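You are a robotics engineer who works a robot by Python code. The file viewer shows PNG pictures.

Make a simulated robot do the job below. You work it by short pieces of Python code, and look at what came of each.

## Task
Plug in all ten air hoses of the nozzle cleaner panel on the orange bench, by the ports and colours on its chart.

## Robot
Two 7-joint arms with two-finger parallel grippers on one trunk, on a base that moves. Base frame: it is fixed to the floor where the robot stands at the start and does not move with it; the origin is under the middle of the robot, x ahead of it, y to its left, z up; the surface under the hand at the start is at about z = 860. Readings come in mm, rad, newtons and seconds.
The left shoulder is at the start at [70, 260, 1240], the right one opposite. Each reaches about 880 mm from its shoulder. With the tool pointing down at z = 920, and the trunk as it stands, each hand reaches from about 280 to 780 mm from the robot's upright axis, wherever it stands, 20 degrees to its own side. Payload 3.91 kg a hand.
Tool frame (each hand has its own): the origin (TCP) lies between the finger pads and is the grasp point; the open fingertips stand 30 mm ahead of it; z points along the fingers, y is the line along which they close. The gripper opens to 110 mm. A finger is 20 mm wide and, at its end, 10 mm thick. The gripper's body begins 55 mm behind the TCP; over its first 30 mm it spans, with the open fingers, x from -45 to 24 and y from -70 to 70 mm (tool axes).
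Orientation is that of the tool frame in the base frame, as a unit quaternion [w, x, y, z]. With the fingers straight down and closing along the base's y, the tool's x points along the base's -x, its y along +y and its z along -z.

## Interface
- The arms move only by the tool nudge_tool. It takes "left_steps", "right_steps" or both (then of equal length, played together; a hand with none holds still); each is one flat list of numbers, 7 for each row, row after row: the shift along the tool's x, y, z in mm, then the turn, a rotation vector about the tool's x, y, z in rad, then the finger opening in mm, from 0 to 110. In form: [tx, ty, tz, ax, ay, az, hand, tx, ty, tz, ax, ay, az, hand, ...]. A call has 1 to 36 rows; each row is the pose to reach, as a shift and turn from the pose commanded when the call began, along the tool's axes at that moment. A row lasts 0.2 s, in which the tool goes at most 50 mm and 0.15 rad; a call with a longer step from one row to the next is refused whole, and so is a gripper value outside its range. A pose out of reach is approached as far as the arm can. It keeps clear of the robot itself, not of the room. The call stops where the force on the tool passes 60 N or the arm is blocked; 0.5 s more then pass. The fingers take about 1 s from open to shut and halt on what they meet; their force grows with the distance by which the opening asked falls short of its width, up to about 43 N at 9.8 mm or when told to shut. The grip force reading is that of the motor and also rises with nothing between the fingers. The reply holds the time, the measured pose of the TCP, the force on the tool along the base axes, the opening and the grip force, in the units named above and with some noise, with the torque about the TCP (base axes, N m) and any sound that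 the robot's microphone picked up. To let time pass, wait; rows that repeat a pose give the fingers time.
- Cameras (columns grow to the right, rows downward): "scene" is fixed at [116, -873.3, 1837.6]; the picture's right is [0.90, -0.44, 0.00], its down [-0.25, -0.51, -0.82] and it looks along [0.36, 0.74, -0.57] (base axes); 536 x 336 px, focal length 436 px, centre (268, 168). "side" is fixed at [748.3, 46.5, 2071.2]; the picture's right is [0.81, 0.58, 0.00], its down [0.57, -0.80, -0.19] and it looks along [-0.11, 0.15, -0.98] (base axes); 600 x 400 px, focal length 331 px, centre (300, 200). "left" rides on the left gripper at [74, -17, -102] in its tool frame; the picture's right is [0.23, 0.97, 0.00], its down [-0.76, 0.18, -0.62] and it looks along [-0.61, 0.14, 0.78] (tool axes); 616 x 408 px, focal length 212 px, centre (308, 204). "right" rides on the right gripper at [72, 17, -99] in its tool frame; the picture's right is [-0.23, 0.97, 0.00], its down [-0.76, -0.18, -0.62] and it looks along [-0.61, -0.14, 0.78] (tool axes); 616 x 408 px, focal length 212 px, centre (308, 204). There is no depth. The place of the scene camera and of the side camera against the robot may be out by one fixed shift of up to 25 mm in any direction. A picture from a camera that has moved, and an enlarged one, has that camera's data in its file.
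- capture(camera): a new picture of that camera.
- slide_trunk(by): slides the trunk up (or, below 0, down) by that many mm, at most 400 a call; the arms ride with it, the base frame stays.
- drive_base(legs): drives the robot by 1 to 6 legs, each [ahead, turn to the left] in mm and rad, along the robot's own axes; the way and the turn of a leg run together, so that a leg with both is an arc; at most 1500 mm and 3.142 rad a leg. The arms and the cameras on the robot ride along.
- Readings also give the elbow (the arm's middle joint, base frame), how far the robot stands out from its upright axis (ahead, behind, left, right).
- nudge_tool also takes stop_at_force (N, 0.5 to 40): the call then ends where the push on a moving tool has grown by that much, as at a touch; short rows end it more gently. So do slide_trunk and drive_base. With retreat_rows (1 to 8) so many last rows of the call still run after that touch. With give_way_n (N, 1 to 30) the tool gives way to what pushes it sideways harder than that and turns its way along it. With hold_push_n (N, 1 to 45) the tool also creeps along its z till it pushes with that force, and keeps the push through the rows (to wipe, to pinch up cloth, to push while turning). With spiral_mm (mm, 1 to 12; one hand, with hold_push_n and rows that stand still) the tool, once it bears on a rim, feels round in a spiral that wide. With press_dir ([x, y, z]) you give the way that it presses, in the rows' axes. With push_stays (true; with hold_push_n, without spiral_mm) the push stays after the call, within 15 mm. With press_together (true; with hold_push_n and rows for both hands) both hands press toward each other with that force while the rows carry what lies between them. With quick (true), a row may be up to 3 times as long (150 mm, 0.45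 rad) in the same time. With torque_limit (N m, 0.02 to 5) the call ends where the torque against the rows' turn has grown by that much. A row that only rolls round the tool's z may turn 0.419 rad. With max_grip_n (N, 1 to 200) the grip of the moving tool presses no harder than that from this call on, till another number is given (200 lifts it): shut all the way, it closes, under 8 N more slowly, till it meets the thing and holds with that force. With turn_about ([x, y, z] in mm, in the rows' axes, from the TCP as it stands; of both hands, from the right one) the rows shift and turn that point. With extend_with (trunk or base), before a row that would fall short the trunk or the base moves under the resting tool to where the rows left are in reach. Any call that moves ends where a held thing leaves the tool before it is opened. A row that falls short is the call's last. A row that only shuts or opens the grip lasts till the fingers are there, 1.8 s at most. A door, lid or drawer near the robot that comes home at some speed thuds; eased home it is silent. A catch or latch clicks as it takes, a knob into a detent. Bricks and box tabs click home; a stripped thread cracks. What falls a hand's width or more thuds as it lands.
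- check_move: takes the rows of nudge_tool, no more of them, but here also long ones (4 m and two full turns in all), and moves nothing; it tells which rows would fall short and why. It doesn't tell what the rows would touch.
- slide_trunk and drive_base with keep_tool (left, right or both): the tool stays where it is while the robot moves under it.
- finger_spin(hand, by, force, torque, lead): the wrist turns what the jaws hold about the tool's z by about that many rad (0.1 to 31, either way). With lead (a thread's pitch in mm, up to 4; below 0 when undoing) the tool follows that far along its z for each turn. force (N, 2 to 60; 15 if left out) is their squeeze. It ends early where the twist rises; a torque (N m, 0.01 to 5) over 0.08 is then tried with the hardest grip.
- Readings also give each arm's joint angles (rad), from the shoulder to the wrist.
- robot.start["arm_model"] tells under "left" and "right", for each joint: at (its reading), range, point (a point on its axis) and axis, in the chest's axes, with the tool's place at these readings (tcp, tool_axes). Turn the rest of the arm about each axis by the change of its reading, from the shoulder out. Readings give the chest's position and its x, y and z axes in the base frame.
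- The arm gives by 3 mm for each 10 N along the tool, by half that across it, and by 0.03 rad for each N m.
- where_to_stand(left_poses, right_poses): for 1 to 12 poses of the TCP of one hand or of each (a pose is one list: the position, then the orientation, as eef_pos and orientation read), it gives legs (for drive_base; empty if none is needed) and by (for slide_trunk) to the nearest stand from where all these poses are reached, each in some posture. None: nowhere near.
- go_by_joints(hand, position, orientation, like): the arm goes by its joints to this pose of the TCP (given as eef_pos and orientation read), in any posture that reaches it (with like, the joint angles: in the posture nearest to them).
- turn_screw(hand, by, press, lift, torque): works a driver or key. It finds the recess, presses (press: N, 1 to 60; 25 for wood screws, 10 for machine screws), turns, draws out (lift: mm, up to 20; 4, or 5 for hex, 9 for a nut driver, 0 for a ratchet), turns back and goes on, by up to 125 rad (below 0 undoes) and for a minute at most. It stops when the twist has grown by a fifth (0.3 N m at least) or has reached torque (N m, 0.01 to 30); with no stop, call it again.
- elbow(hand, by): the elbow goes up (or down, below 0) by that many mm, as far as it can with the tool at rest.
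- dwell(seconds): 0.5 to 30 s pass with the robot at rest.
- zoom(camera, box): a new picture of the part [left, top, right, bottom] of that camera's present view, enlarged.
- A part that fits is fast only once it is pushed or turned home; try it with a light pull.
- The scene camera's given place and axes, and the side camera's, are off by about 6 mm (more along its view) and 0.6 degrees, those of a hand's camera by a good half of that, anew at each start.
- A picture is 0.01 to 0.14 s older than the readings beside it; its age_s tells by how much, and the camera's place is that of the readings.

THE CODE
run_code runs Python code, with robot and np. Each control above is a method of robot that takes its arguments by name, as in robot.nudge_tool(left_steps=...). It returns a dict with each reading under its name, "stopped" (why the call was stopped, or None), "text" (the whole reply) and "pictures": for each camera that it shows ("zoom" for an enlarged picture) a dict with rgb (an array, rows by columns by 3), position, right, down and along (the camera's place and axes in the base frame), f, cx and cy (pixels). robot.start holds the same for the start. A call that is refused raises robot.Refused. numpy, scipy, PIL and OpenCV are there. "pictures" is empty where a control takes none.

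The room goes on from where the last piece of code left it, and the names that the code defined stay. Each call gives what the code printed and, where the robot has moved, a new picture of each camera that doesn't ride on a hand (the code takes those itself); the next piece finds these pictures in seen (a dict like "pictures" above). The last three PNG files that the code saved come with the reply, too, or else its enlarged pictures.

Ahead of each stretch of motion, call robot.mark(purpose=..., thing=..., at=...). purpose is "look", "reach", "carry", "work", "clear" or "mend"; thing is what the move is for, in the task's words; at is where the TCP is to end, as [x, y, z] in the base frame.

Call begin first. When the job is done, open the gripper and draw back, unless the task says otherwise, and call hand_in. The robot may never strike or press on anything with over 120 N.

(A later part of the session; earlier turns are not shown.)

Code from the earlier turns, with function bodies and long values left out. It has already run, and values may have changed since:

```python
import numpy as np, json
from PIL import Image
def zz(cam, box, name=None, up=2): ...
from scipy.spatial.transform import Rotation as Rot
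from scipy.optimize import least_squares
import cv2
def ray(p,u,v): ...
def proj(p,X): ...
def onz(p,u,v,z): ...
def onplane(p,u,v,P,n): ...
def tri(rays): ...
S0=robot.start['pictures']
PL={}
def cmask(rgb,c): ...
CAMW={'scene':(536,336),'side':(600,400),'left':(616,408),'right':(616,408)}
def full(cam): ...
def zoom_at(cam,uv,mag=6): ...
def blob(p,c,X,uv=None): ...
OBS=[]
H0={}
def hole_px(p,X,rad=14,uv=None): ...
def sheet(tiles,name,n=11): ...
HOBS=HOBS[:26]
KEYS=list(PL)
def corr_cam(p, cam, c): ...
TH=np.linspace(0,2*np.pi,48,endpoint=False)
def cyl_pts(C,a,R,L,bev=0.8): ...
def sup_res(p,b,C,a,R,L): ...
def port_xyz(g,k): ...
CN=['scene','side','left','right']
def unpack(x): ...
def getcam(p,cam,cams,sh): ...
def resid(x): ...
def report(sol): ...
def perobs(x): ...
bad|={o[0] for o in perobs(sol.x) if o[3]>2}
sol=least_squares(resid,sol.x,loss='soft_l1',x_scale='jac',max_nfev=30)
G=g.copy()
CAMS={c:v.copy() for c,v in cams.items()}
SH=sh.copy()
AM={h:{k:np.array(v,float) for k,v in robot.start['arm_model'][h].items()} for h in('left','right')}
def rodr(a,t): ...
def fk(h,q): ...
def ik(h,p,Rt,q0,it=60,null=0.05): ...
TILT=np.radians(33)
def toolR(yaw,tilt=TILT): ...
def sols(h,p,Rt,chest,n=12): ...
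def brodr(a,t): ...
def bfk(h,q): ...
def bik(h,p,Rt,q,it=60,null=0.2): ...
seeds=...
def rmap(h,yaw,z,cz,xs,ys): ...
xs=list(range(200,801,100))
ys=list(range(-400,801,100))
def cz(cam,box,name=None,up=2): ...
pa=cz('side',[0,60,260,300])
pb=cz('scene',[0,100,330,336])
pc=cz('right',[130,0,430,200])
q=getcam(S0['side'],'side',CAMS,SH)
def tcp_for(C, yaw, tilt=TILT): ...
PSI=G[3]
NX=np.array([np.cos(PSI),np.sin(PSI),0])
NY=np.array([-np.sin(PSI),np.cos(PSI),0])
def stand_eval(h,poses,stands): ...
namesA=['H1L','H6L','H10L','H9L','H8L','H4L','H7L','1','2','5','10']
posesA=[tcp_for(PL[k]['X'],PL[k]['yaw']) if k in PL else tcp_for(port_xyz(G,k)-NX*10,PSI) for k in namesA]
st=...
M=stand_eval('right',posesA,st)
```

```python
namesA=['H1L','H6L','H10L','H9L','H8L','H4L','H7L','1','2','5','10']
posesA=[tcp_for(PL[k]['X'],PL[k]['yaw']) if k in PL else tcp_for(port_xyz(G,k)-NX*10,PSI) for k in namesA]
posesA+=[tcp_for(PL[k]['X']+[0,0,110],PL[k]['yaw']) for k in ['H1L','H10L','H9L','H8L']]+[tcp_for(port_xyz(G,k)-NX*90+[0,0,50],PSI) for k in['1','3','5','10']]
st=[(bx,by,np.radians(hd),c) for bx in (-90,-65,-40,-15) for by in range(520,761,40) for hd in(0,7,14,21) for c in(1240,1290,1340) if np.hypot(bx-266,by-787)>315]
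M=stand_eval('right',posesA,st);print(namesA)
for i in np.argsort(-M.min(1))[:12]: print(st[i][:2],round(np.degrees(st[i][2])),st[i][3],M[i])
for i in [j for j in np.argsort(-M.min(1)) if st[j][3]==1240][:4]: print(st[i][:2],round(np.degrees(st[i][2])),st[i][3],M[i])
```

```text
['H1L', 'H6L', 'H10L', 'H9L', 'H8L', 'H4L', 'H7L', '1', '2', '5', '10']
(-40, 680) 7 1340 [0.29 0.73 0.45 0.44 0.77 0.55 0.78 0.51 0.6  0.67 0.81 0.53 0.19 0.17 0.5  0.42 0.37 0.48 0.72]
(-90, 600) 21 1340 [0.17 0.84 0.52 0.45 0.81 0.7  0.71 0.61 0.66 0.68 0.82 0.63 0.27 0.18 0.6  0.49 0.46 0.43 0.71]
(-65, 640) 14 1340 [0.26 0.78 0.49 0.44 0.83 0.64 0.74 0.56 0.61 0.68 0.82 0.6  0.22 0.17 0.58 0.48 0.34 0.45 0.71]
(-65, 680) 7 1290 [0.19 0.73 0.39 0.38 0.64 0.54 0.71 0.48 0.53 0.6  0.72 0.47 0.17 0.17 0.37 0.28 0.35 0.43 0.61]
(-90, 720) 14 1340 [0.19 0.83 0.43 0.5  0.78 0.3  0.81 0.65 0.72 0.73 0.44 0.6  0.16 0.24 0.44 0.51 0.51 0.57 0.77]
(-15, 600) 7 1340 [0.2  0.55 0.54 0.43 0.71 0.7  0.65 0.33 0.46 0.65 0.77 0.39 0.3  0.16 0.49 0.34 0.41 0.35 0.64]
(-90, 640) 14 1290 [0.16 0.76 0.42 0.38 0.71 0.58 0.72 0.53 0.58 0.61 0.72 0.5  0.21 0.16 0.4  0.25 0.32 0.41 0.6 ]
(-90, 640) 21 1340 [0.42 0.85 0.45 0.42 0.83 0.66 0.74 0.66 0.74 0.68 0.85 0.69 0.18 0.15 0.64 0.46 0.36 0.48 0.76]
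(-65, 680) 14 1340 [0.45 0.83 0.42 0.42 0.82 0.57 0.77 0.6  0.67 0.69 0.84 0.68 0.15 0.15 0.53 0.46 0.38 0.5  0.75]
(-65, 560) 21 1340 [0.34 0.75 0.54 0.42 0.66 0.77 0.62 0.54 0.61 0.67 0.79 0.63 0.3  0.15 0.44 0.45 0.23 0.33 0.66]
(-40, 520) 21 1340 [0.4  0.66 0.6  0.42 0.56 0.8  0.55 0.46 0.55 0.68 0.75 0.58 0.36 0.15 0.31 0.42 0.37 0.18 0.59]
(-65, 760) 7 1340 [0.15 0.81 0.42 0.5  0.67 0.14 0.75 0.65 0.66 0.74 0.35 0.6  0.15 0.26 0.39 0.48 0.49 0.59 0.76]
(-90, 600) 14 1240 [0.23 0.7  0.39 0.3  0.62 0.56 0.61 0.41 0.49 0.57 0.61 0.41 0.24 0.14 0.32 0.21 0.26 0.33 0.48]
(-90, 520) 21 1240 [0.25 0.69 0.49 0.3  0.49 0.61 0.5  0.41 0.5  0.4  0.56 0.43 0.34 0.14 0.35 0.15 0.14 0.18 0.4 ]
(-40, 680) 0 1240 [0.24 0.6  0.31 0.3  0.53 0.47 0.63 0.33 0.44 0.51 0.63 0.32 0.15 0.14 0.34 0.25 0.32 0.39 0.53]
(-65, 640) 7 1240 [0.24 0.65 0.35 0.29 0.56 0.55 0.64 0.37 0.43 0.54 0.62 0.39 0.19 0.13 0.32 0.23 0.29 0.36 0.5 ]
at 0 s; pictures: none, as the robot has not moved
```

```python
ST=dict(robot.start)
def upd(r):
    for k,v in r.items():
        if k!='pictures': ST[k]=v
    return r
robot.mark(purpose='reach',thing='left ends of the air hoses (stand in front of the panel)',at=[243,736,1419])
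a=np.arctan2(631,-56.7)
r=upd(robot.drive_base(legs=[[0,float(a-0.002)],[633.5,0],[0,float(np.radians(13)-a)]]));print(r['text'])
r=upd(robot.slide_trunk(by=60));print(r['text'])
```

```text
time: 11.4
left_eef_pos: [225.8, 1153.4, 1311.5]
left_orientation: [0.0, -0.105, 0.995, 0.0]
left_wrist_force: [0.0, 0.4, -0.1]
left_ft_torque: [0.02, -0.03, 0.01]
left_opening: 110.0
left_grip_force: 0.0
left_joint angles: [-0.056, 2.522, 0.267, 1.834, -1.37, 0.946, 2.103]
left_elbow: [-30.6, 1115.9, 1549.4]
right_eef_pos: [255.6, 726.8, 1360.3]
right_orientation: [0.0, -0.104, 0.995, 0.0]
right_wrist_force: [-0.3, 0.5, 0.4]
right_ft_torque: [0.0, -0.01, 0.01]
right_opening: 110.0
right_grip_force: 0.1
right_joint angles: [2.693, -0.045, -1.604, 1.613, -1.356, 1.112, -2.941]
right_elbow: [231.9, 468.4, 1581.0]
trunk travel left (down, up): [-750.0, 190.0]
robot x, y, heading: [-47.2, 628.3, 0.212]
stands out: [426.0, 284.0, 552.0, 323.0]
chest position: [-44.5, 626.9, 1239.8]
chest axes: [[0.9782, 0.2078, -0.0002], [-0.2078, 0.9782, 0.0001], [0.0003, -0.0001, 1.0]]
time: 12.8
left_eef_pos: [226.0, 1154.1, 1373.1]
left_orientation: [-0.001, -0.105, 0.995, 0.0]
left_wrist_force: [1.1, -0.1, 0.2]
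left_ft_torque: [-0.01, 0.05, -0.02]
left_opening: 110.0
left_grip_force: 0.1
left_joint angles: [-0.058, 2.52, 0.271, 1.834, -1.374, 0.944, 2.103]
left_elbow: [-26.6, 1113.2, 1610.3]
right_eef_pos: [256.5, 726.7, 1418.9]
right_orientation: [-0.001, -0.105, 0.994, 0.0]
right_wrist_force: [0.9, 0.5, -0.6]
right_ft_torque: [-0.03, -0.01, -0.02]
right_opening: 110.0
right_grip_force: 0.0
right_joint angles: [2.691, -0.044, -1.604, 1.616, -1.351, 1.112, -2.936]
right_elbow: [230.4, 471.0, 1640.0]
trunk travel left (down, up): [-810.0, 130.0]
robot x, y, heading: [-47.2, 628.3, 0.212]
stands out: [427.0, 284.0, 554.0, 323.0]
chest position: [-44.3, 627.7, 1300.0]
chest axes: [[0.9781, 0.2081, -0.0006], [-0.2081, 0.9781, -0.0004], [0.0005, 0.0006, 1.0]]
at 13 s; pictures: scene, side
```

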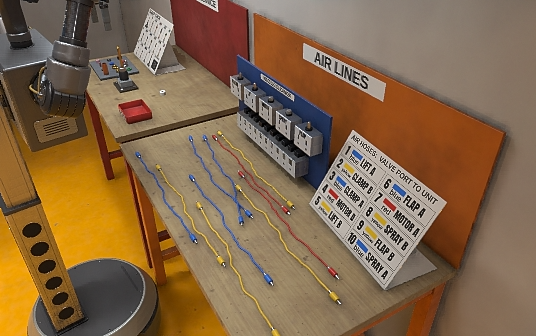

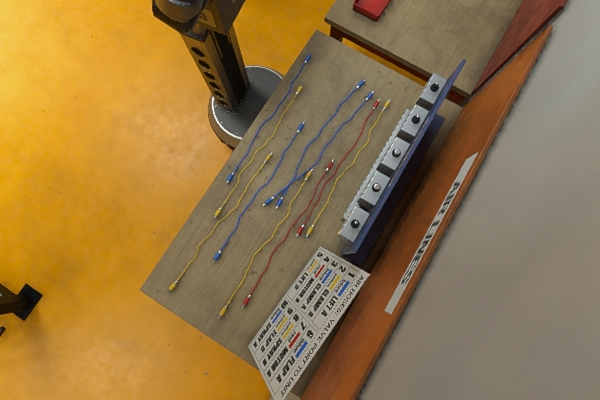

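```python
def cmask(rgb,c):
    hsv=cv2.cvtColor(cv2.GaussianBlur(rgb,(0,0),0.8),cv2.COLOR_RGB2HSV).astype(int);H,S,V=hsv[...,0],hsv[...,1],hsv[...,2]
    if c=='blue': m=(H>100)&(H<122)&(S>85)&(V>35)
    elif c=='red': m=((H<7)|(H>170))&(S>115)&(V>35)
    else: m=(H>17)&(H<32)&((S>160)&(V>55)|(S>115)&(V>205)&(H>21))
    return m.astype(np.uint8)
def C_(p,cam): return getcam(p,cam,CAMS,SH)
def strip(p): return {q:p[q] for q in p if q!='rgb'}
def survey(cam,plugs,holes,store=True,mag=6):
    f=C_(full(cam),cam);W,H=CAMW[cam];tiles=[];po=[];ho=[]
    for k in plugs:
        pl=PL[k]
        if (pl['X']-f['position'])@f['along']<20: continue
        uv=proj(f,pl['X'])
        if not(15<uv[0]<W-15 and 12<uv[1]<H-12): continue
        dist=(pl['X']-f['position'])@f['along']
        p=zoom_at(cam,uv,min(mag,max(1,dist/f['f']*H/70)));q=C_(p,cam);b=blob(q,pl['c'],pl['X'])
        if b is None: continue
        a=np.array([np.cos(pl['yaw']),np.sin(pl['yaw']),0]);m=proj(q,cyl_pts(pl['X'],a,7.4,26.6))
        im=p['rgb'].copy();cv2.polylines(im,[b['hull']],True,(0,255,0),1);cv2.polylines(im,[cv2.convexHull(m.astype(np.int32))],True,(255,0,255),1)
        n=int(55*b['s']);t=cv2.resize(cv2.getRectSubPix(im,(n,n),tuple(map(float,b['ce']))),(160,160));cv2.putText(t,f"{k} {len(po)}",(2,12),0,0.4,(255,255,255),1);tiles.append(t)
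        po.append((cam,k,strip(p),b))
    for k in holes:
        X=port_xyz(G,k)
        if (X-f['position'])@f['along']<20: continue
        uv=proj(f,X)
        if not(5<uv[0]<W-5 and 5<uv[1]<H-5): continue
        p=zoom_at(cam,uv);q=C_(p,cam);b=hole_px(q,X,rad=9)
        if b is None: continue
        im=p['rgb'].copy();c=proj(q,X);cv2.circle(im,tuple(np.round(c).astype(int)),2,(255,0,255),1);cv2.circle(im,tuple(np.round(b[1]).astype(int)),1,(0,255,0),1)
        s=q['f']/((X-q['position'])@q['along']);n=int(45*s)
        t=cv2.resize(cv2.getRectSubPix(im,(n,n),tuple(map(float,c))),(160,160));cv2.putText(t,f"{k} {len(ho)} {b[0]:.1f}",(2,12),0,0.4,(255,0,0),1);tiles.append(t)
        ho.append((cam,k,strip(p),b[1]))
    return po,ho,tiles,f
po,ho,tiles,f=survey('right',KEYS,H0);sheet(tiles,'a.png',8);Image.fromarray(f['rgb']).save('b.png')
po2,ho2,tiles,f=survey('left',KEYS,H0);sheet(tiles,'c.png',8)
```

```text
at 13 s; pictures: a.png, b.png, c.png
```

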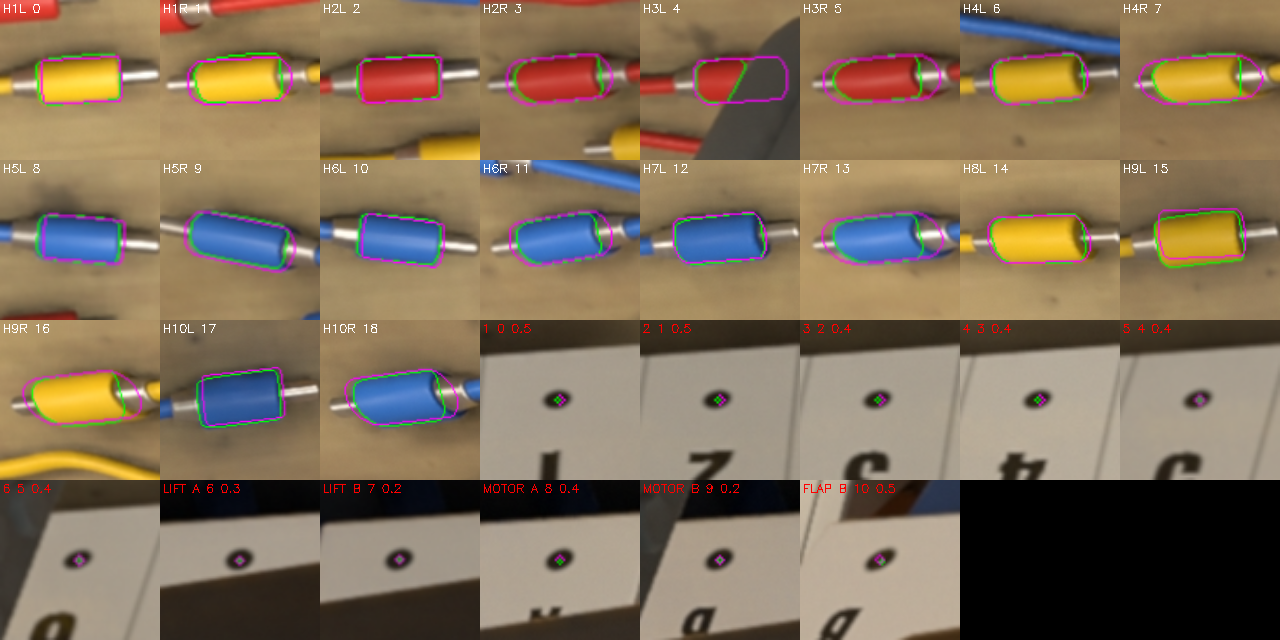

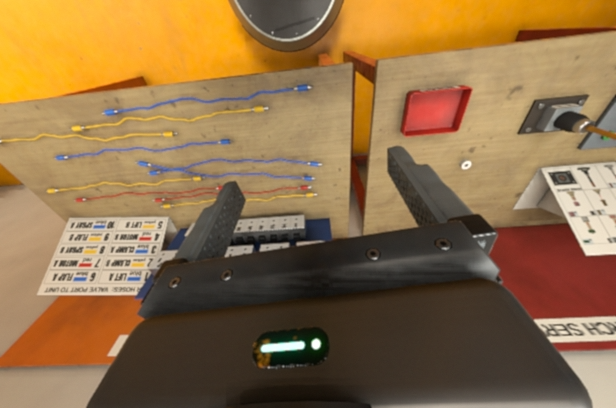

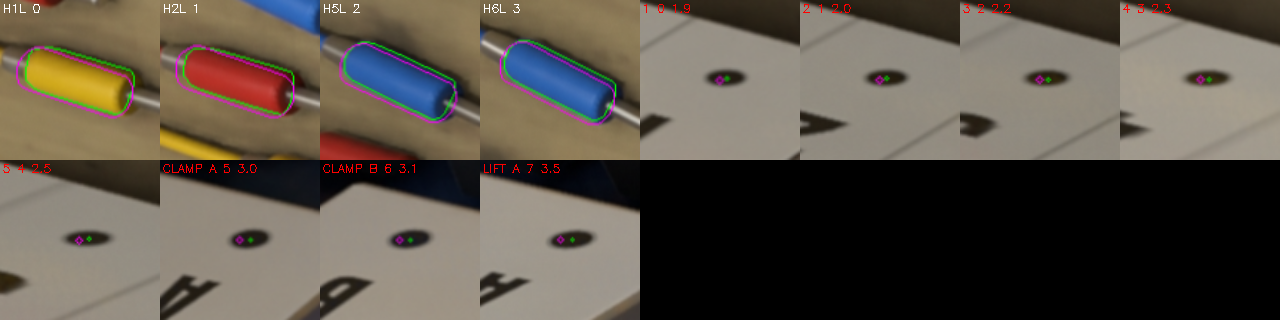

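```python
OBS+= [o for i,o in enumerate(po) if i!=4]+po2; HOBS+=ho+ho2
def q2R(q): return Rot.from_quat([q[1],q[2],q[3],q[0]]).as_matrix()
def R2q(R): x,y,z,w=Rot.from_matrix(R).as_quat();return [float(w),float(x),float(y),float(z)]
def pose(h): return np.array(ST[h+'_eef_pos'],float),q2R(ST[h+'_orientation'])
def chest(): return np.array(ST['chest position'],float),np.array(ST['chest axes'],float).T
def myik(h,p,Rt,q0):
    c,Rc=chest();q,e,mg,P=bik(h,(Rc.T@(p-c))[None],(Rc.T@Rt)[None],np.array([q0],float),it=80)
    return q[0],e[0],mg[0],Rc@P[0,3]+c
p,Rt=tcp_for(PL['H7L']['X']+[0,0,90],PL['H7L']['yaw'])
q,e,mg,el=myik('right',p,Rt,[1.3,.4,-1.5,1.4,-.8,-.1,1.0]);print(p,q,e,mg,el)
print(myik('right',*tcp_for(port_xyz(G,'10')-NX*20,PSI),q))
```

```text
[437.65 437.45 982.16] [ 1.37  1.15 -1.66  2.08 -0.87  0.09  1.04] 1.7702451090555895e-13 0.43463929378674626 [ 321.78   98.96 1260.27]
(array([ 1.29,  0.92, -1.55,  1.19, -0.76, -0.28,  1.86]), np.float64(2.949648533441266e-13), np.float64(0.7031506210975176), array([ 375.05,  161.3 , 1230.06]))
at 13 s; pictures: none, as the robot has not moved
```

```python
robot.mark(purpose='reach',thing='left plug of the blue hose for port 10',at=[float(v) for v in tcp_for(PL['H7L']['X'],PL['H7L']['yaw'])[0]])
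r=upd(robot.go_by_joints(hand='right',position=[float(v) for v in p],orientation=R2q(Rt),like=[float(v) for v in q]));print(r['text'])
po,ho,tiles,f=survey('right',KEYS,H0);sheet(tiles,'a.png',8);Image.fromarray(f['rgb']).resize((1232,816),Image.LANCZOS).save('b.png')
cz('scene',[150,90,290,230],'c.png');
```

```text
time: 17.5
left_eef_pos: [225.8, 1153.9, 1373.6]
left_orientation: [0.0, -0.105, 0.995, 0.0]
left_wrist_force: [-0.1, 0.4, 0.4]
left_ft_torque: [0.0, -0.03, -0.01]
left_opening: 110.0
left_grip_force: 0.1
left_joint angles: [-0.058, 2.525, 0.269, 1.829, -1.375, 0.948, 2.098]
left_elbow: [-27.7, 1112.4, 1611.8]
right_eef_pos: [438.9, 438.3, 981.5]
right_orientation: [-0.194, 0.696, -0.66, -0.207]
right_wrist_force: [0.2, -0.4, -0.8]
right_ft_torque: [0.0, 0.04, -0.03]
right_opening: 110.0
right_grip_force: 0.1
right_joint angles: [1.318, 1.148, -1.581, 2.079, -0.909, 0.082, 1.04]
right_elbow: [321.9, 96.1, 1254.7]
trunk travel left (down, up): [-810.0, 130.0]
robot x, y, heading: [-47.2, 628.3, 0.212]
stands out: [503.0, 284.0, 552.0, 662.0]
chest position: [-44.5, 625.9, 1297.6]
chest axes: [[0.9781, 0.2081, -0.0001], [-0.2081, 0.9781, 0.0], [0.0001, 0.0, 1.0]]
at 18 s; pictures: scene, side, a.png, b.png, c.png
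```

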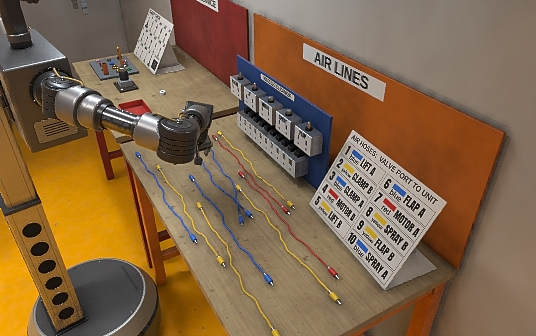

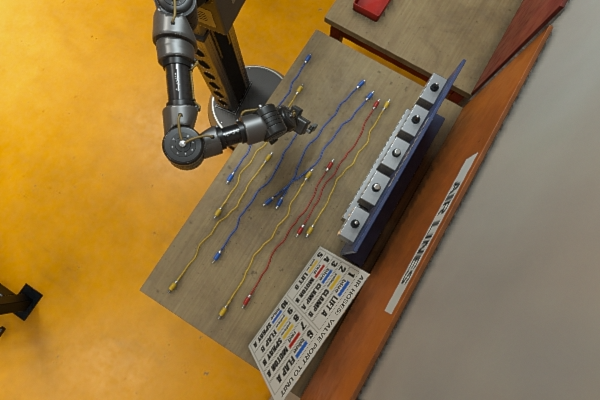

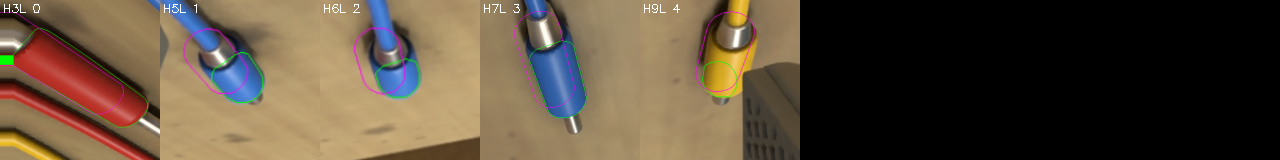

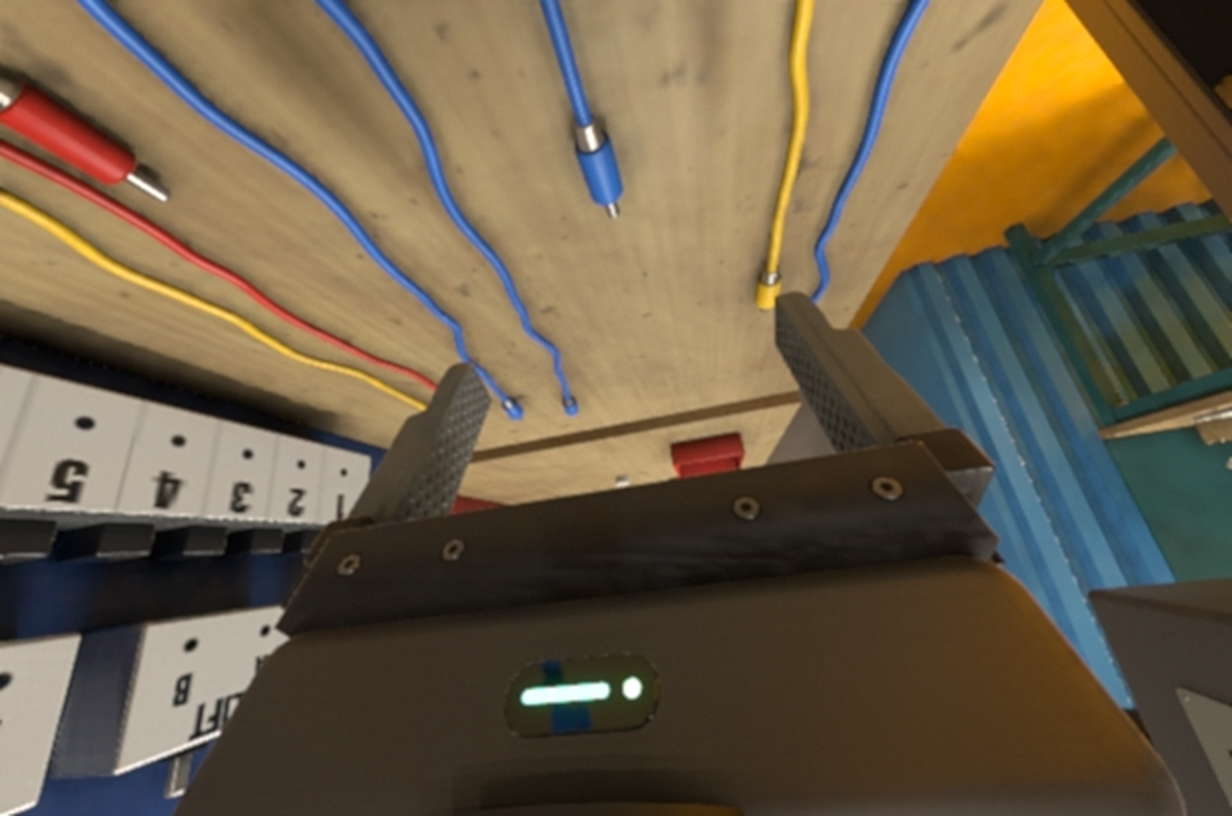

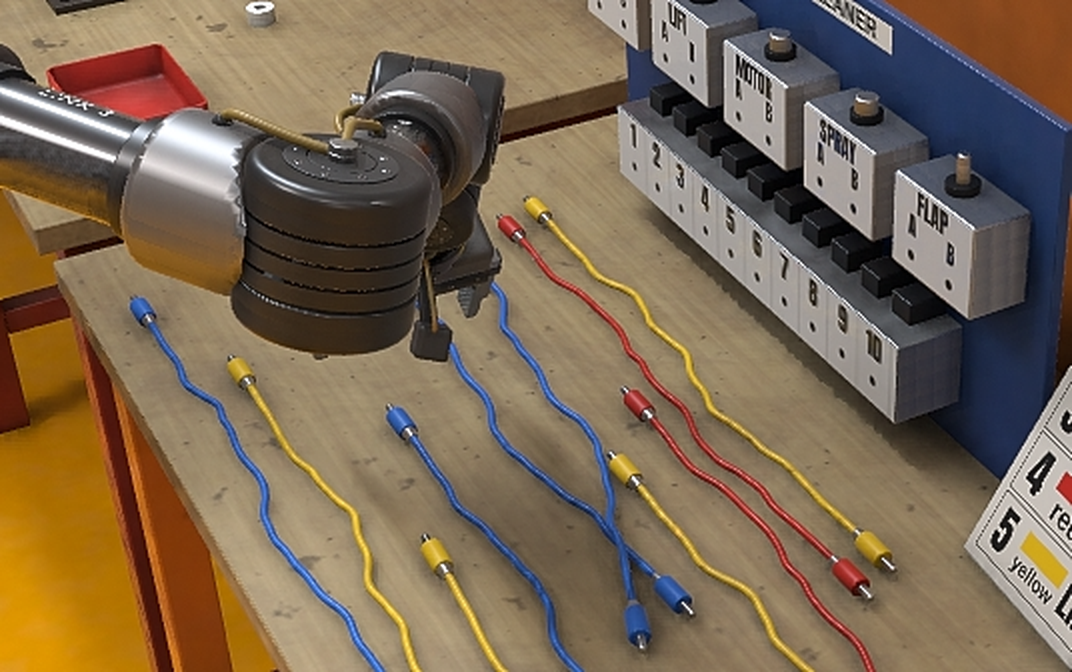

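```python
def holes_obs(cam,keys,rad=9):
    f=C_(full(cam),cam);W,H=CAMW[cam];tiles=[];ho=[]
    for k in keys:
        X=port_xyz(G,k)
        if (X-f['position'])@f['along']<20: continue
        uv=proj(f,X)
        if not(8<uv[0]<W-8 and 8<uv[1]<H-8): continue
        dist=(X-f['position'])@f['along']
        p=zoom_at(cam,uv,min(6,max(1,dist/f['f']*H/70)));q=C_(p,cam)
        s=q['f']/dist;c=proj(q,X)
        g=cv2.GaussianBlur(p['rgb'].astype(np.float32).mean(2),(0,0),max(0.7,0.2*s))
        R=int((rad+10)*s);a,b=max(int(c[1])-R,0),max(int(c[0])-R,0);sub=g[a:int(c[1])+R,b:int(c[0])+R]
        bg=np.percentile(sub,65);m=(sub<0.6*bg).astype(np.uint8);n,lab,st,ce=cv2.connectedComponentsWithStats(m);best=None
        ring=proj(q,X+3.3*(np.outer(np.cos(TH),NY)+np.outer(np.sin(TH),[0,0,1])));Aexp=cv2.contourArea(ring.astype(np.float32))
        for i in range(1,n):
            if st[i,0]==0 or st[i,1]==0 or st[i,0]+st[i,2]>=sub.shape[1] or st[i,1]+st[i,3]>=sub.shape[0]: continue
            if not 0.55<st[i,4]/Aexp<1.7: continue
            pts=np.argwhere(lab==i)[:,::-1].astype(np.int32)
            if st[i,4]<0.88*cv2.contourArea(cv2.convexHull(pts)): continue
            cc=ce[i]+[b+.5,a+.5];d=np.linalg.norm(cc-c)/s
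            if d<rad and(best is None or d<best[0]): best=(d,cc,st[i,4]/Aexp)
        if best is None: continue
        im=p['rgb'].copy();cv2.polylines(im,[np.round(ring).astype(np.int32)],True,(255,0,255),1);cv2.circle(im,tuple(np.round(best[1]).astype(int)),2,(0,255,0),1)
        n=int(45*s);t=cv2.resize(cv2.getRectSubPix(im,(n,n),tuple(map(float,c))),(160,160));cv2.putText(t,f"{k} #{len(ho)} {best[0]:.1f} {best[2]:.2f}",(2,12),0,0.4,(255,0,0),1);tiles.append(t)
        ho.append((cam,k,strip(p),best[1]))
    return ho,tiles
ho,tiles=holes_obs('right',H0,rad=16);sheet(tiles,'a.png',8)
def tool_cam(p,h):
    t,R=pose(h);return dict(p,position=R.T@(p['position']-t),right=R.T@p['right'],down=R.T@p['down'],along=R.T@p['along'])
fr=full('right');print({k:v for k,v in tool_cam(strip(fr),'right').items()})
FT={}
for nm,sg,fn in(('m',-1,'b.png'),('p',1,'c.png')):
    uv=proj(tool_cam(fr,'right'),np.array([0,55*sg,20.]));p=zoom_at('right',uv,5);FT[nm]=tool_cam(p,'right')
    im=cv2.resize(p['rgb'],None,fx=2,fy=2,interpolation=cv2.INTER_CUBIC)
    for q,col in((FT[nm],(255,0,0)),(tool_cam(C_(p,'right'),'right'),(255,0,255))):
        P=proj(q,np.array([[10,55*sg,0],[10,55*sg,30],[-10,55*sg,30],[-10,55*sg,0],[-10,55*sg,30],[10,55*sg,30],[10,65*sg,30],[10,65*sg,0.]]))*2
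        cv2.polylines(im,[np.round(P).astype(np.int32)],False,col,1)
    Image.fromarray(im).save(fn)
```

```text
{'position': array([  71.66,   18.87, -100.61]), 'right': array([-0.23,  0.97,  0.  ]), 'down': array([-0.76, -0.18, -0.62]), 'along': array([-0.61, -0.14,  0.78]), 'f': 212.3, 'cx': 308.0, 'cy': 204.0, 'age_s': 0.04}
at 18 s; pictures: a.png, b.png, c.png
```

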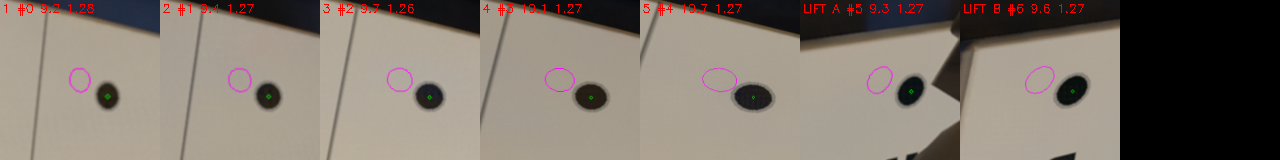

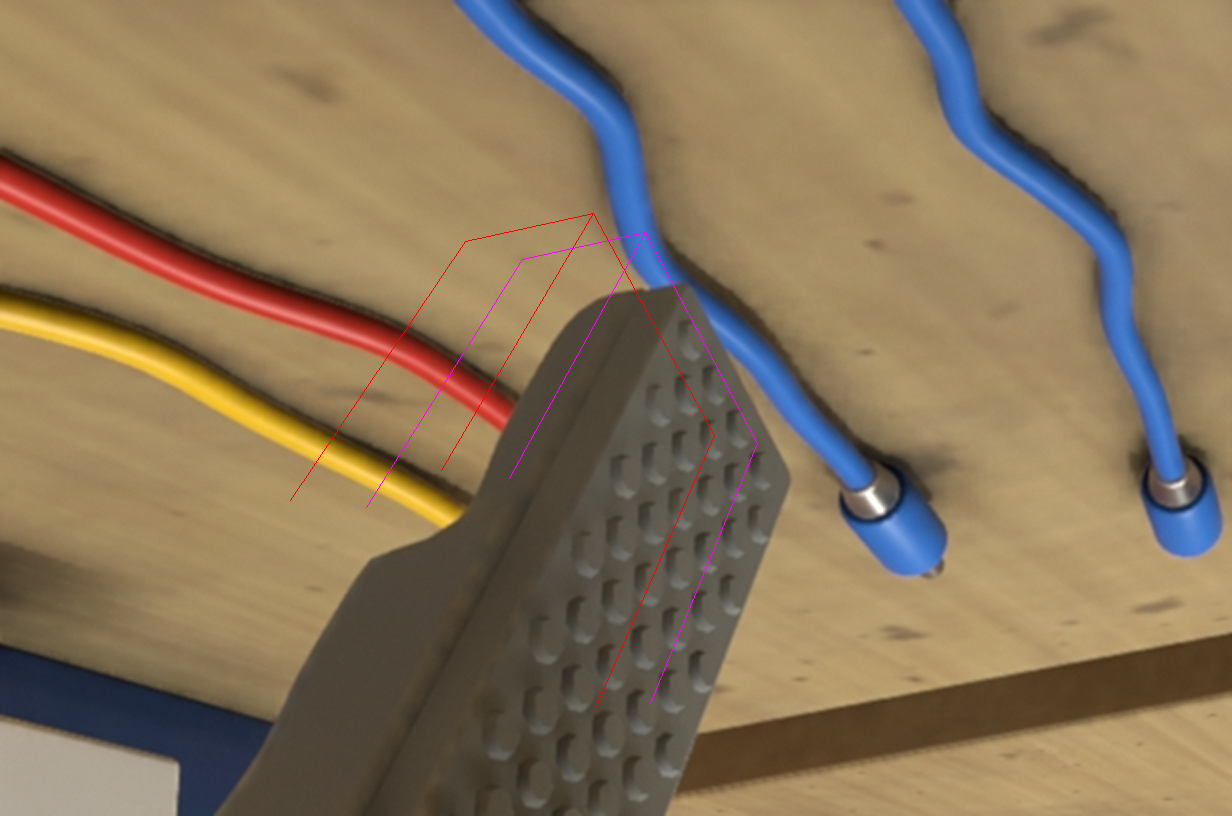

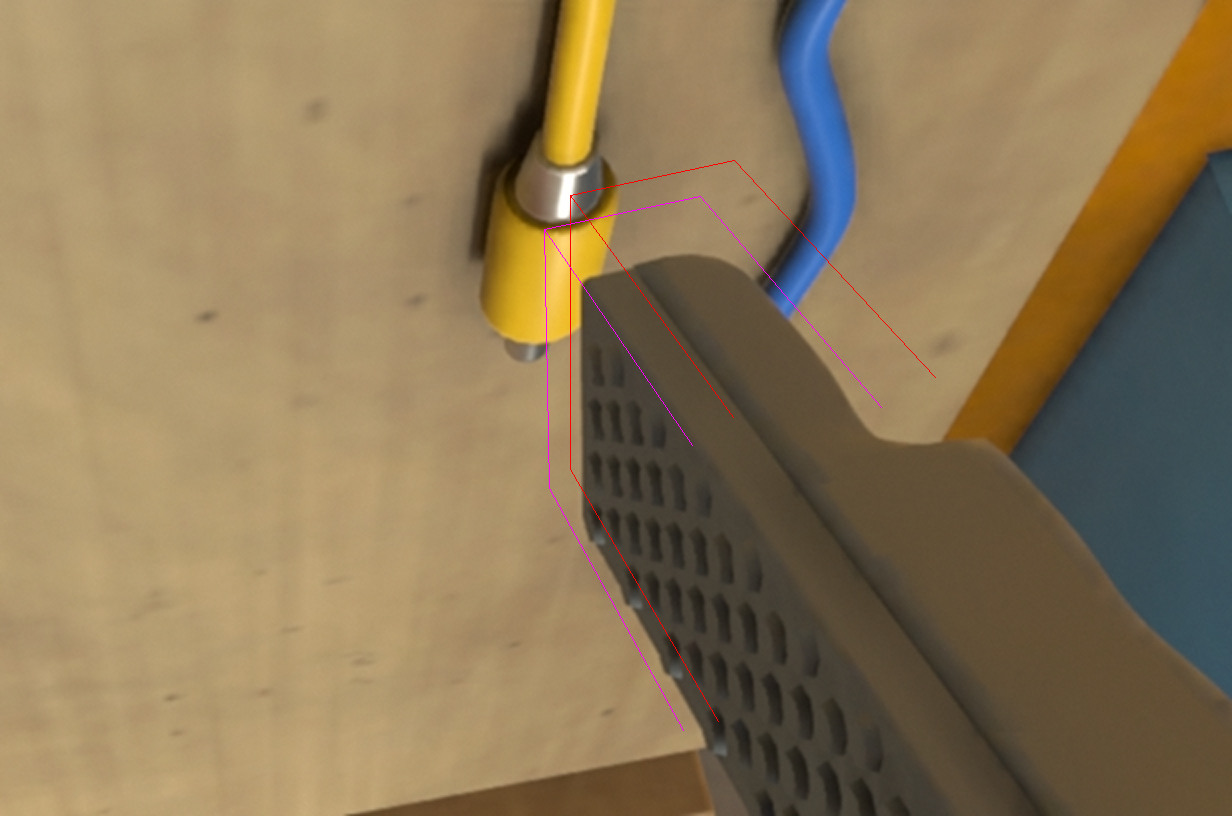

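```python
for i in range(4):
    f=full('right');print(f['position'],np.array(f['right'])*100,np.array(f['along'])*100)
def Bm(p):
    B=np.stack([p['right'],p['down'],p['along']],1).astype(float);U,_,Vt=np.linalg.svd(B);return U@Vt
for h,P in(('left',Pleft),('right',Pright)):
    t=np.array(robot.start[h+'_eef_pos']);R=q2R(robot.start[h+'_orientation']);print(h,R.T@(P['position']-t),(R.T@Bm(P)).T*100)
print(robot.start['right_eef_pos'],robot.start['right_orientation'],ST['right_orientation'])
```

```text
[ 426.4  322.6 1027. ] [-98.26  13.8   12.41] [  9.09  94.08 -32.65]
[ 426.4  322.6 1027. ] [-98.26  13.8   12.41] [  9.09  94.08 -32.65]
[ 426.4  322.6 1027. ] [-98.26  13.8   12.41] [  9.09  94.08 -32.65]
[ 426.4  322.6 1027. ] [-98.26  13.8   12.41] [  9.09  94.08 -32.65]
left [  73.5   -17.2  -102.23] [[ 22.73  97.38   0.22]
 [-76.09  17.9  -62.37]
 [-60.77  14.01  78.17]]
right [ 73.2  16.5 -99.9] [[-22.71  97.39  -0.1 ]
 [-76.1  -17.81 -62.39]
 [-60.77 -14.09  78.15]]
[314.6, 36.2, 1359.0] [0.0, 0.0, 1.0, 0.0] [-0.194, 0.696, -0.66, -0.207]
at 18 s; pictures: none, as the robot has not moved
```

```python
def mkmount(t,al):
    al=np.array(al,float);al/=np.linalg.norm(al);r=np.array([al[1],-al[0],0]);r/=np.linalg.norm(r)
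    return np.array(t,float),np.stack([r,np.cross(al,r),al],1)
MOUNT={'right':mkmount([72.2,17,-99.2],[-.6078,-.1412,.7815]),'left':mkmount([73.8,-17,-102.1],[-.6078,.1412,.7815])}
print(MOUNT)
def pose_from(p,h):
    t,B=MOUNT[h];R=Bm(p)@B.T;return np.array(p['position'])-R@t,R
def cpose(h): return pose_from(full(h),h)
def tool_cam(p,h,raw=None):
    t,R=pose_from(raw if raw is not None else p,h);return dict(p,position=R.T@(p['position']-t),right=R.T@p['right'],down=R.T@p['down'],along=R.T@p['along'])
print(cpose('right')[0],pose('right')[0],p)
```

```text
{'right': (array([ 72.2,  17. , -99.2]), array([[-0.23, -0.76, -0.61],
       [ 0.97, -0.18, -0.14],
       [ 0.  , -0.62,  0.78]])), 'left': (array([  73.8,  -17. , -102.1]), array([[ 0.23, -0.76, -0.61],
       [ 0.97,  0.18,  0.14],
       [ 0.  , -0.62,  0.78]]))}
[437.23 437.83 982.87] [438.9 438.3 981.5] {'position': array([ 426.4,  322.6, 1027. ]), 'right': array([-0.98,  0.14,  0.12]), 'down': array([0.16, 0.31, 0.94]), 'along': array([ 0.09,  0.94, -0.33]), 'f': 1061.4, 'cx': -105.5, 'cy': 419.5, 'age_s': 0.04, 'rgb': array([[[182, 159, 119],
        [181, 158, 117],
        [181, 158, 117],
        ...,
        [173, 109,  12],
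        [172, 109,  13],
        [173, 109,  13]],

       [[181, 159, 118],
        [181, 158, 117],
        [181, 158, 116],
        ...,
        [172, 109,  11],
        [172, 109,  12],
        [172, 109,  12]],

       [[181, 159, 117],
        [182, 159, 118],
        [181, 158, 116],
        ...,
        [172, 109,  10],
        [173, 109,  12],
        [172, 108,  10]],

       ...,

       [[194, 165, 118],
        [195, 166, 119],
        [193, 165, 117],
        ...,
        [100,  80,  52],
        [101,  81,  53],
        [ 99,  80,  51]],

       [[194, 165, 117],
        [195, 167, 119],
        [193, 166, 117],
        ...,
        [101,  81,  54],
        [100,  80,  52],
        [100,  80,  51]],

       [[196, 168, 119],
        [195, 167, 118],
        [194, 166, 118],
        ...,
        [ 99,  79,  51],
        [ 99,  79,  51],
        [101,  80,  51]]], shape=(408, 616, 3), dtype=uint8)}
at 18 s; pictures: none, as the robot has not moved
```

```python
OBS+=[po[0],po[3]];HOBS+=ho
FOBS=[]
for nm,sg,pts in(('m',-1,[(685,284),(790,478)]),('p',1,[(583,281),(583,515)])):
    uv=proj(tool_cam(fr,'right'),np.array([0,55*sg,20.]));pz=tool_cam(strip(zoom_at('right',uv,5)),'right')
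    pz['cx'],pz['cy'],pz['f']=FT[nm]['cx'],FT[nm]['cy'],FT[nm]['f']
    for sx,uv in zip((1,-1),pts): FOBS.append(('right',pz,sx,sg*55,np.array(uv)/2))
def bundle(x0,use_table=True):
    def resid(x):
        cams,sh,R,L,zc,g,pp=unpack(x[:-2]);w,zt=x[-2:];r=[];cache={}
        def gc(p,cam):
            key=(cam,tuple(p['position']),tuple(p['along']))
            if key not in cache: cache[key]=getcam(p,cam,cams,sh)
            return dict(cache[key],f=p['f'],cx=p['cx'],cy=p['cy'])
        for i,(cam,k,p,b) in enumerate(OBS):
            if i in bad: continue
            X=pp[KEYS.index(k)]
            r.append(sup_res(gc(p,cam),b,np.array([X[0],X[1],zc]),np.array([np.cos(X[2]),np.sin(X[2]),0]),R,L)/2.5)
        for cam,k,p,uv in HOBS:
            q=gc(p,cam);X=port_xyz(g,k);s=q['f']/((X-q['position'])@q['along'])
            r.append((proj(q,X)-uv)/s/0.35)
        for cam,p,sx,y,uv in FOBS:
            q=gc(p,cam);X=np.array([sx*w,y,zt]);s=q['f']/((X-q['position'])@q['along']);r.append((proj(q,X)-uv)/s/0.3)
        for c in CN:
            k=1 if c in('scene','side') else 0.7
            r.append(cams[c][:3]/(4*k));r.append(cams[c][3:]/(0.007*k))
        r.append(sh/12);r.append([(zc-R-860)/3,g[5]/20,g[6]/10,(w-9.5)/1,(zt-30)/0.5])
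        return np.concatenate(r)
    return least_squares(resid,x0,loss='soft_l1',x_scale='jac',max_nfev=15)
x0=np.r_[sol.x,9.5,30];i=KEYS.index('H9L');x0[40+3*i:43+3*i]=[*PL['H9L']['X'][:2],np.pi/2]
solB=bundle(x0)
def report(sol):
    cams,sh,R,L,zc,g,pp=unpack(sol.x[:-2])
    for c in CN: print(c,cams[c][:3],cams[c][3:]*1000)
    print('sh',sh,'R L zc',R,L,zc,'g',g,'psi',g[3],'rms',np.sqrt(np.mean(sol.fun**2)),'w zt',sol.x[-2:])
    e={}
    for cam,k,p,uv in HOBS:
        q=getcam(p,cam,cams,sh);X=port_xyz(g,k);s=q['f']/((X-q['position'])@q['along']);e.setdefault((cam,tuple(np.round(p['position']))),[]).append((proj(q,X)-uv)/s)
    for k,v in e.items(): print(k[0],np.array(k[1]),len(v),np.mean(v,0),np.std(v,0))
    for cam,p,sx,y,uv in FOBS:
        q=getcam(p,cam,cams,sh);X=np.array([sx*sol.x[-2],y,sol.x[-1]]);s=q['f']/((X-q['position'])@q['along']);print(cam,(proj(q,X)-uv)/s,end=' ')
report(solB);print([o for o in perobs(solB.x[:-2])[-6:]])
```

```text
scene [1.67 1.71 2.02] [ 2.64 -0.49  1.17]
side [-3.06 -1.6  -1.67] [-1.11 -5.44 -5.09]
left [ 1.93 -2.54 -2.42] [-4.31 -2.51 -3.57]
right [ -1.14  -1.77 -12.61] [-0.51 -5.57  2.05]
sh [-12.76  -6.07  -5.31] R L zc 7.14012732254762 26.073716192485644 871.6540980168139 g [ 740.59  469.47  923.92    0.08   44.02    9.92    0.2  1048.77  125.93   47.92] psi 0.07536809192948044 rms 0.47595701601575413 w zt [ 9.56 29.08]
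scene [ 116. -873. 1838.] 20 [ 0.01 -0.03] [0.08 0.12]
right [ 241.   53. 1459.] 10 [ 0.05 -0.01] [0.07 0.04]
left [ 300.  443. 1415.] 10 [ 0.03 -0.03] [0.09 0.09]
right [ 181.  728. 1519.] 11 [0.   0.03] [0.11 0.05]
left [ 157. 1123. 1474.] 8 [-0.06 -0.02] [0.15 0.06]
right [ 426.  323. 1027.] 7 [-0.06 -0.12] [0.07 0.09]
right [ 1.16 -0.12] right [ 0.99 -0.11] right [-1.26  0.68] right [-1.18  0.99] [(88, 'left', 'H1L', 0.7), (89, 'left', 'H2L', 0.59), (90, 'left', 'H5L', 0.54), (91, 'left', 'H6L', 0.78), (92, 'right', 'H3L', 0.8), (93, 'right', 'H7L', 1.61)]
at 18 s; pictures: 294_zoom.png, 295_zoom.png
```

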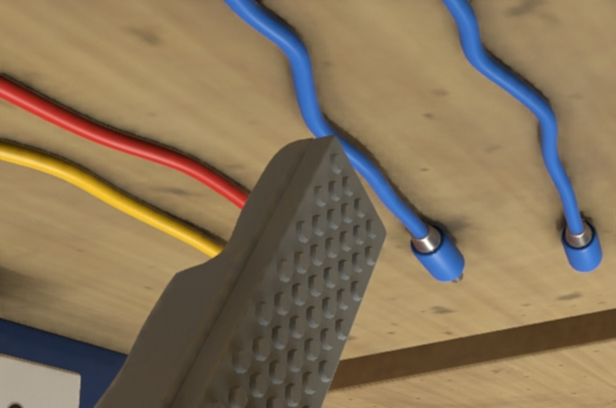

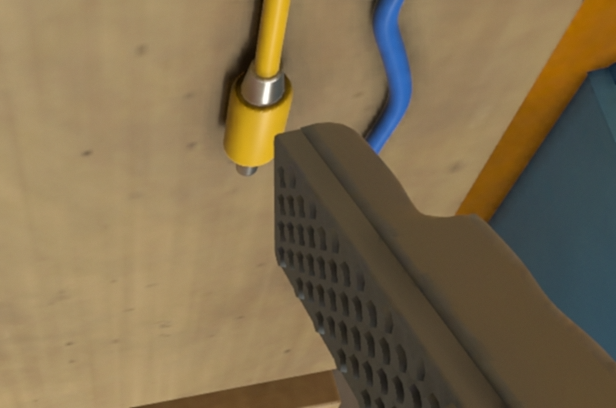

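```python
from scipy.interpolate import CubicSpline,PchipInterpolator
from scipy.spatial.transform import Slerp
def adopt(sol):
    global CAMS,SH,G,PSI,NX,NY,ZC
    cams,sh,R,L,zc,g,pp=unpack(sol.x[:-2]);CAMS={c:v.copy() for c,v in cams.items()};SH=sh.copy();G=g.copy();ZC=zc
    PSI=G[3];NX=np.array([np.cos(PSI),np.sin(PSI),0]);NY=np.array([-np.sin(PSI),np.cos(PSI),0])
    for k,X in zip(KEYS,pp):
        if not PL[k].get('moved'): PL[k]['X']=np.array([X[0],X[1],zc]);PL[k]['yaw']=X[2]
adopt(solB)
OPEN={'left':110.,'right':110.}
def plan(h,wps,v=40,w=0.125,start=None,ease=True,open_span=(0.0,0.7),nmin=2,tail=0):
    # wps: list of (p,R) ; smooth path from the present pose; returns list of (p,R,u)
    p0,R0=start if start is not None else cpose(h)
    Ps=np.array([p0]+[np.array(a[0],float) for a in wps]);Rs=Rot.from_matrix([R0]+[a[1] for a in wps])
    dl=np.linalg.norm(np.diff(Ps,axis=0),axis=1);da=(Rs[:-1].inv()*Rs[1:]).magnitude()
    t=np.r_[0,np.cumsum(np.maximum(np.maximum(dl/v,da/w),1e-3))]
    cs=PchipInterpolator(t,Ps) if len(Ps)>2 else (lambda s:Ps[0]+np.outer(np.atleast_1d(s)/t[-1],Ps[1]-Ps[0]))
    rv=(Rs*Rs[0].inv()).as_rotvec();cr=PchipInterpolator(t,rv) if len(Ps)>2 else (lambda s:np.outer(np.atleast_1d(s)/t[-1],rv[1]))
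    tt=np.linspace(0,t[-1],400);PP=cs(tt);RR=Rot.from_rotvec(cr(tt))*Rs[0]
    c=np.r_[0,np.cumsum(np.maximum(np.maximum(np.linalg.norm(np.diff(PP,axis=0),axis=1)/v,(RR[:-1].inv()*RR[1:]).magnitude()/w),1e-9))]
    n=max(nmin,int(np.ceil(c[-1]+(2 if ease else 0))))
    if ease:
        k=np.arange(n)+0.5;sp=np.minimum(1,np.minimum(k,n-k)/2.);s=np.cumsum(sp)/sp.sum()
    else: s=(np.arange(n)+1)/n
    ts=np.interp(s*c[-1],c,tt);P=cs(ts);R=(Rot.from_rotvec(cr(ts))*Rs[0]).as_matrix()
    return (p0,R0),P,R
def mkrows(h,start,P,R,opening=None,span=(0,0.7),tail=0):
    p0,R0=start;n=len(P);o0=OPEN[h];o1=o0 if opening is None else opening;rows=[]
    for i in range(n):
        u=np.clip(((i+1)/n-span[0])/max(1e-6,span[1]-span[0]),0,1)
        rows.append([*(R0.T@(P[i]-p0)),*Rot.from_matrix(R0.T@R[i]).as_rotvec(),o0+(o1-o0)*u])
    rows+=[rows[-1]]*tail
    return [float(x) for r in rows for x in r]
def brief(h,r):
    print(f"  t={r.get('time')} stop={r.get('stopped')} pos={r.get(h+'_eef_pos')} F={r.get(h+'_wrist_force')} T={r.get(h+'_ft_torque')} open={r.get(h+'_opening')} grip={r.get(h+'_grip_force')} q={r.get(h+'_joint angles')}")
    known=('time','left_','right_','trunk travel','robot x','stands out','chest ')
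    for l in r['text'].split('\n'):
        if l.strip() and (not l.startswith(known) or 'mean' in l): print('   >',l)
def move(h,wps,opening=None,span=(0,0.7),v=40,w=0.125,ease=True,tail=0,check=True,nmin=2,**kw):
    start,P,R=plan(h,wps,v,w,ease=ease,nmin=nmin);rows=mkrows(h,start,P,R,opening,span,tail)
    if check:
        c=robot.check_move(**{h+'_steps':rows})
        if check=='only' or not reach_ok(c): print('CHECK:',c['text']); 
        if check=='only': return c
        if not reach_ok(c): raise RuntimeError('not reachable')
    r=upd(robot.nudge_tool(**{h+'_steps':rows},**kw))
    if opening is not None: OPEN[h]=float(opening)
    brief(h,r);return r
reach_ok=lambda c:True
print(PL['H7L'])
c=move('right',[tcp_for(PL['H7L']['X']+[0,0,28],PL['H7L']['yaw'])],opening=32,check='only');print({k:v for k,v in c.items() if k!='text'})
```

```text
{'c': 'blue', 'X': array([432.56, 453.21, 871.65]), 'yaw': np.float64(1.6357880346389213)}
CHECK: every row is in reach
{'stopped': None, 'every row is in reach': '', 'pictures': {}}
at 18 s; pictures: scene, side
```

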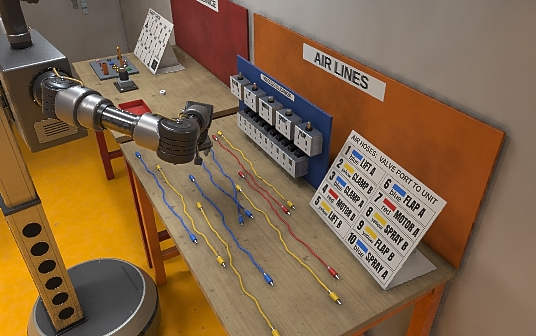

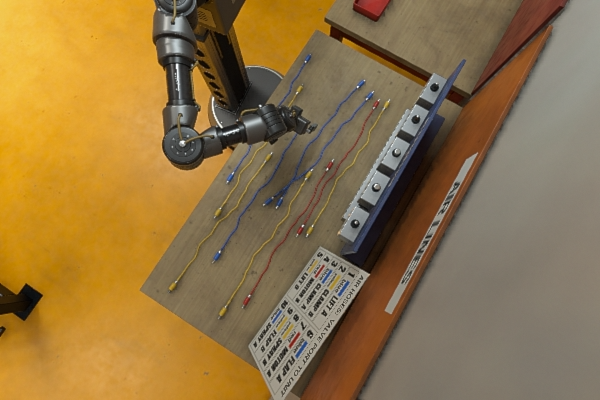

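```python
reach_ok=lambda c:'every row is in reach' in c['text']
move('right',[tcp_for(PL['H7L']['X']+[0,0,28],PL['H7L']['yaw'])],opening=32,v=25,span=(0,0.6))
RB,LB,LPIN=7.4,26.5,14.
def draw_plug(im,q,X,a,col=(255,0,255),sc=1):
    e1=np.cross(a,[0.01,0,1.]);e1/=np.linalg.norm(e1);e2=np.cross(a,e1);ring=np.outer(np.cos(TH),e1)+np.outer(np.sin(TH),e2)
    for s,r in((-LB/2,RB),(LB/2,RB),(LB/2+LPIN-1,2.9)):
        cv2.polylines(im,[np.round(proj(q,X+a*s+r*ring)*sc).astype(np.int32)],True,col,1,cv2.LINE_AA)
def axis_of(yaw,pitch=0): return np.array([np.cos(yaw)*np.cos(pitch),np.sin(yaw)*np.cos(pitch),np.sin(pitch)])
def view(cam,X,span=70,name=None,plugs=(),holes=(),up=2):
    f=C_(full(cam),cam);W,H=CAMW[cam];dist=(X-f['position'])@f['along']
    p=zoom_at(cam,proj(f,X),min(8,max(1,dist/f['f']*H/span)));q=C_(p,cam)
    if name:
        im=cv2.resize(p['rgb'],None,fx=up,fy=up,interpolation=cv2.INTER_CUBIC)
        for Xp,a in plugs: draw_plug(im,q,Xp,a,sc=up)
        for Xh in holes: cv2.polylines(im,[np.round(proj(q,Xh+3.7*(np.outer(np.cos(TH),NY)+np.outer(np.sin(TH),[0,0,1])))*up).astype(np.int32)],True,(0,255,0),1,cv2.LINE_AA)
        Image.fromarray(im).save(name)
    return p,q
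pl=PL['H7L'];view('right',pl['X']+[0,0,8],80,'a.png',[(pl['X'],axis_of(pl['yaw']))]);print(cpose('right')[0],tcp_for(PL['H7L']['X']+[0,0,28],PL['H7L']['yaw'])[0])
ho,tiles=holes_obs('right',H0,rad=9);sheet(tiles,'b.png',8)
```

```text
t=19.0 stop=None pos=[434.3, 436.8, 923.4] F=[-0.7, -0.5, -0.3] T=[-0.01, -0.03, -0.01] open=31.7 grip=0.1 q=[1.192, 1.112, -1.646, 1.981, -0.777, 0.037, 0.901]
   > right joints allow a turn about the tool's z of: [2.094, -3.84]
[433.7  438.15 924.35] [433.62 436.9  924.31]
at 19 s; pictures: scene, side, a.png, b.png
```

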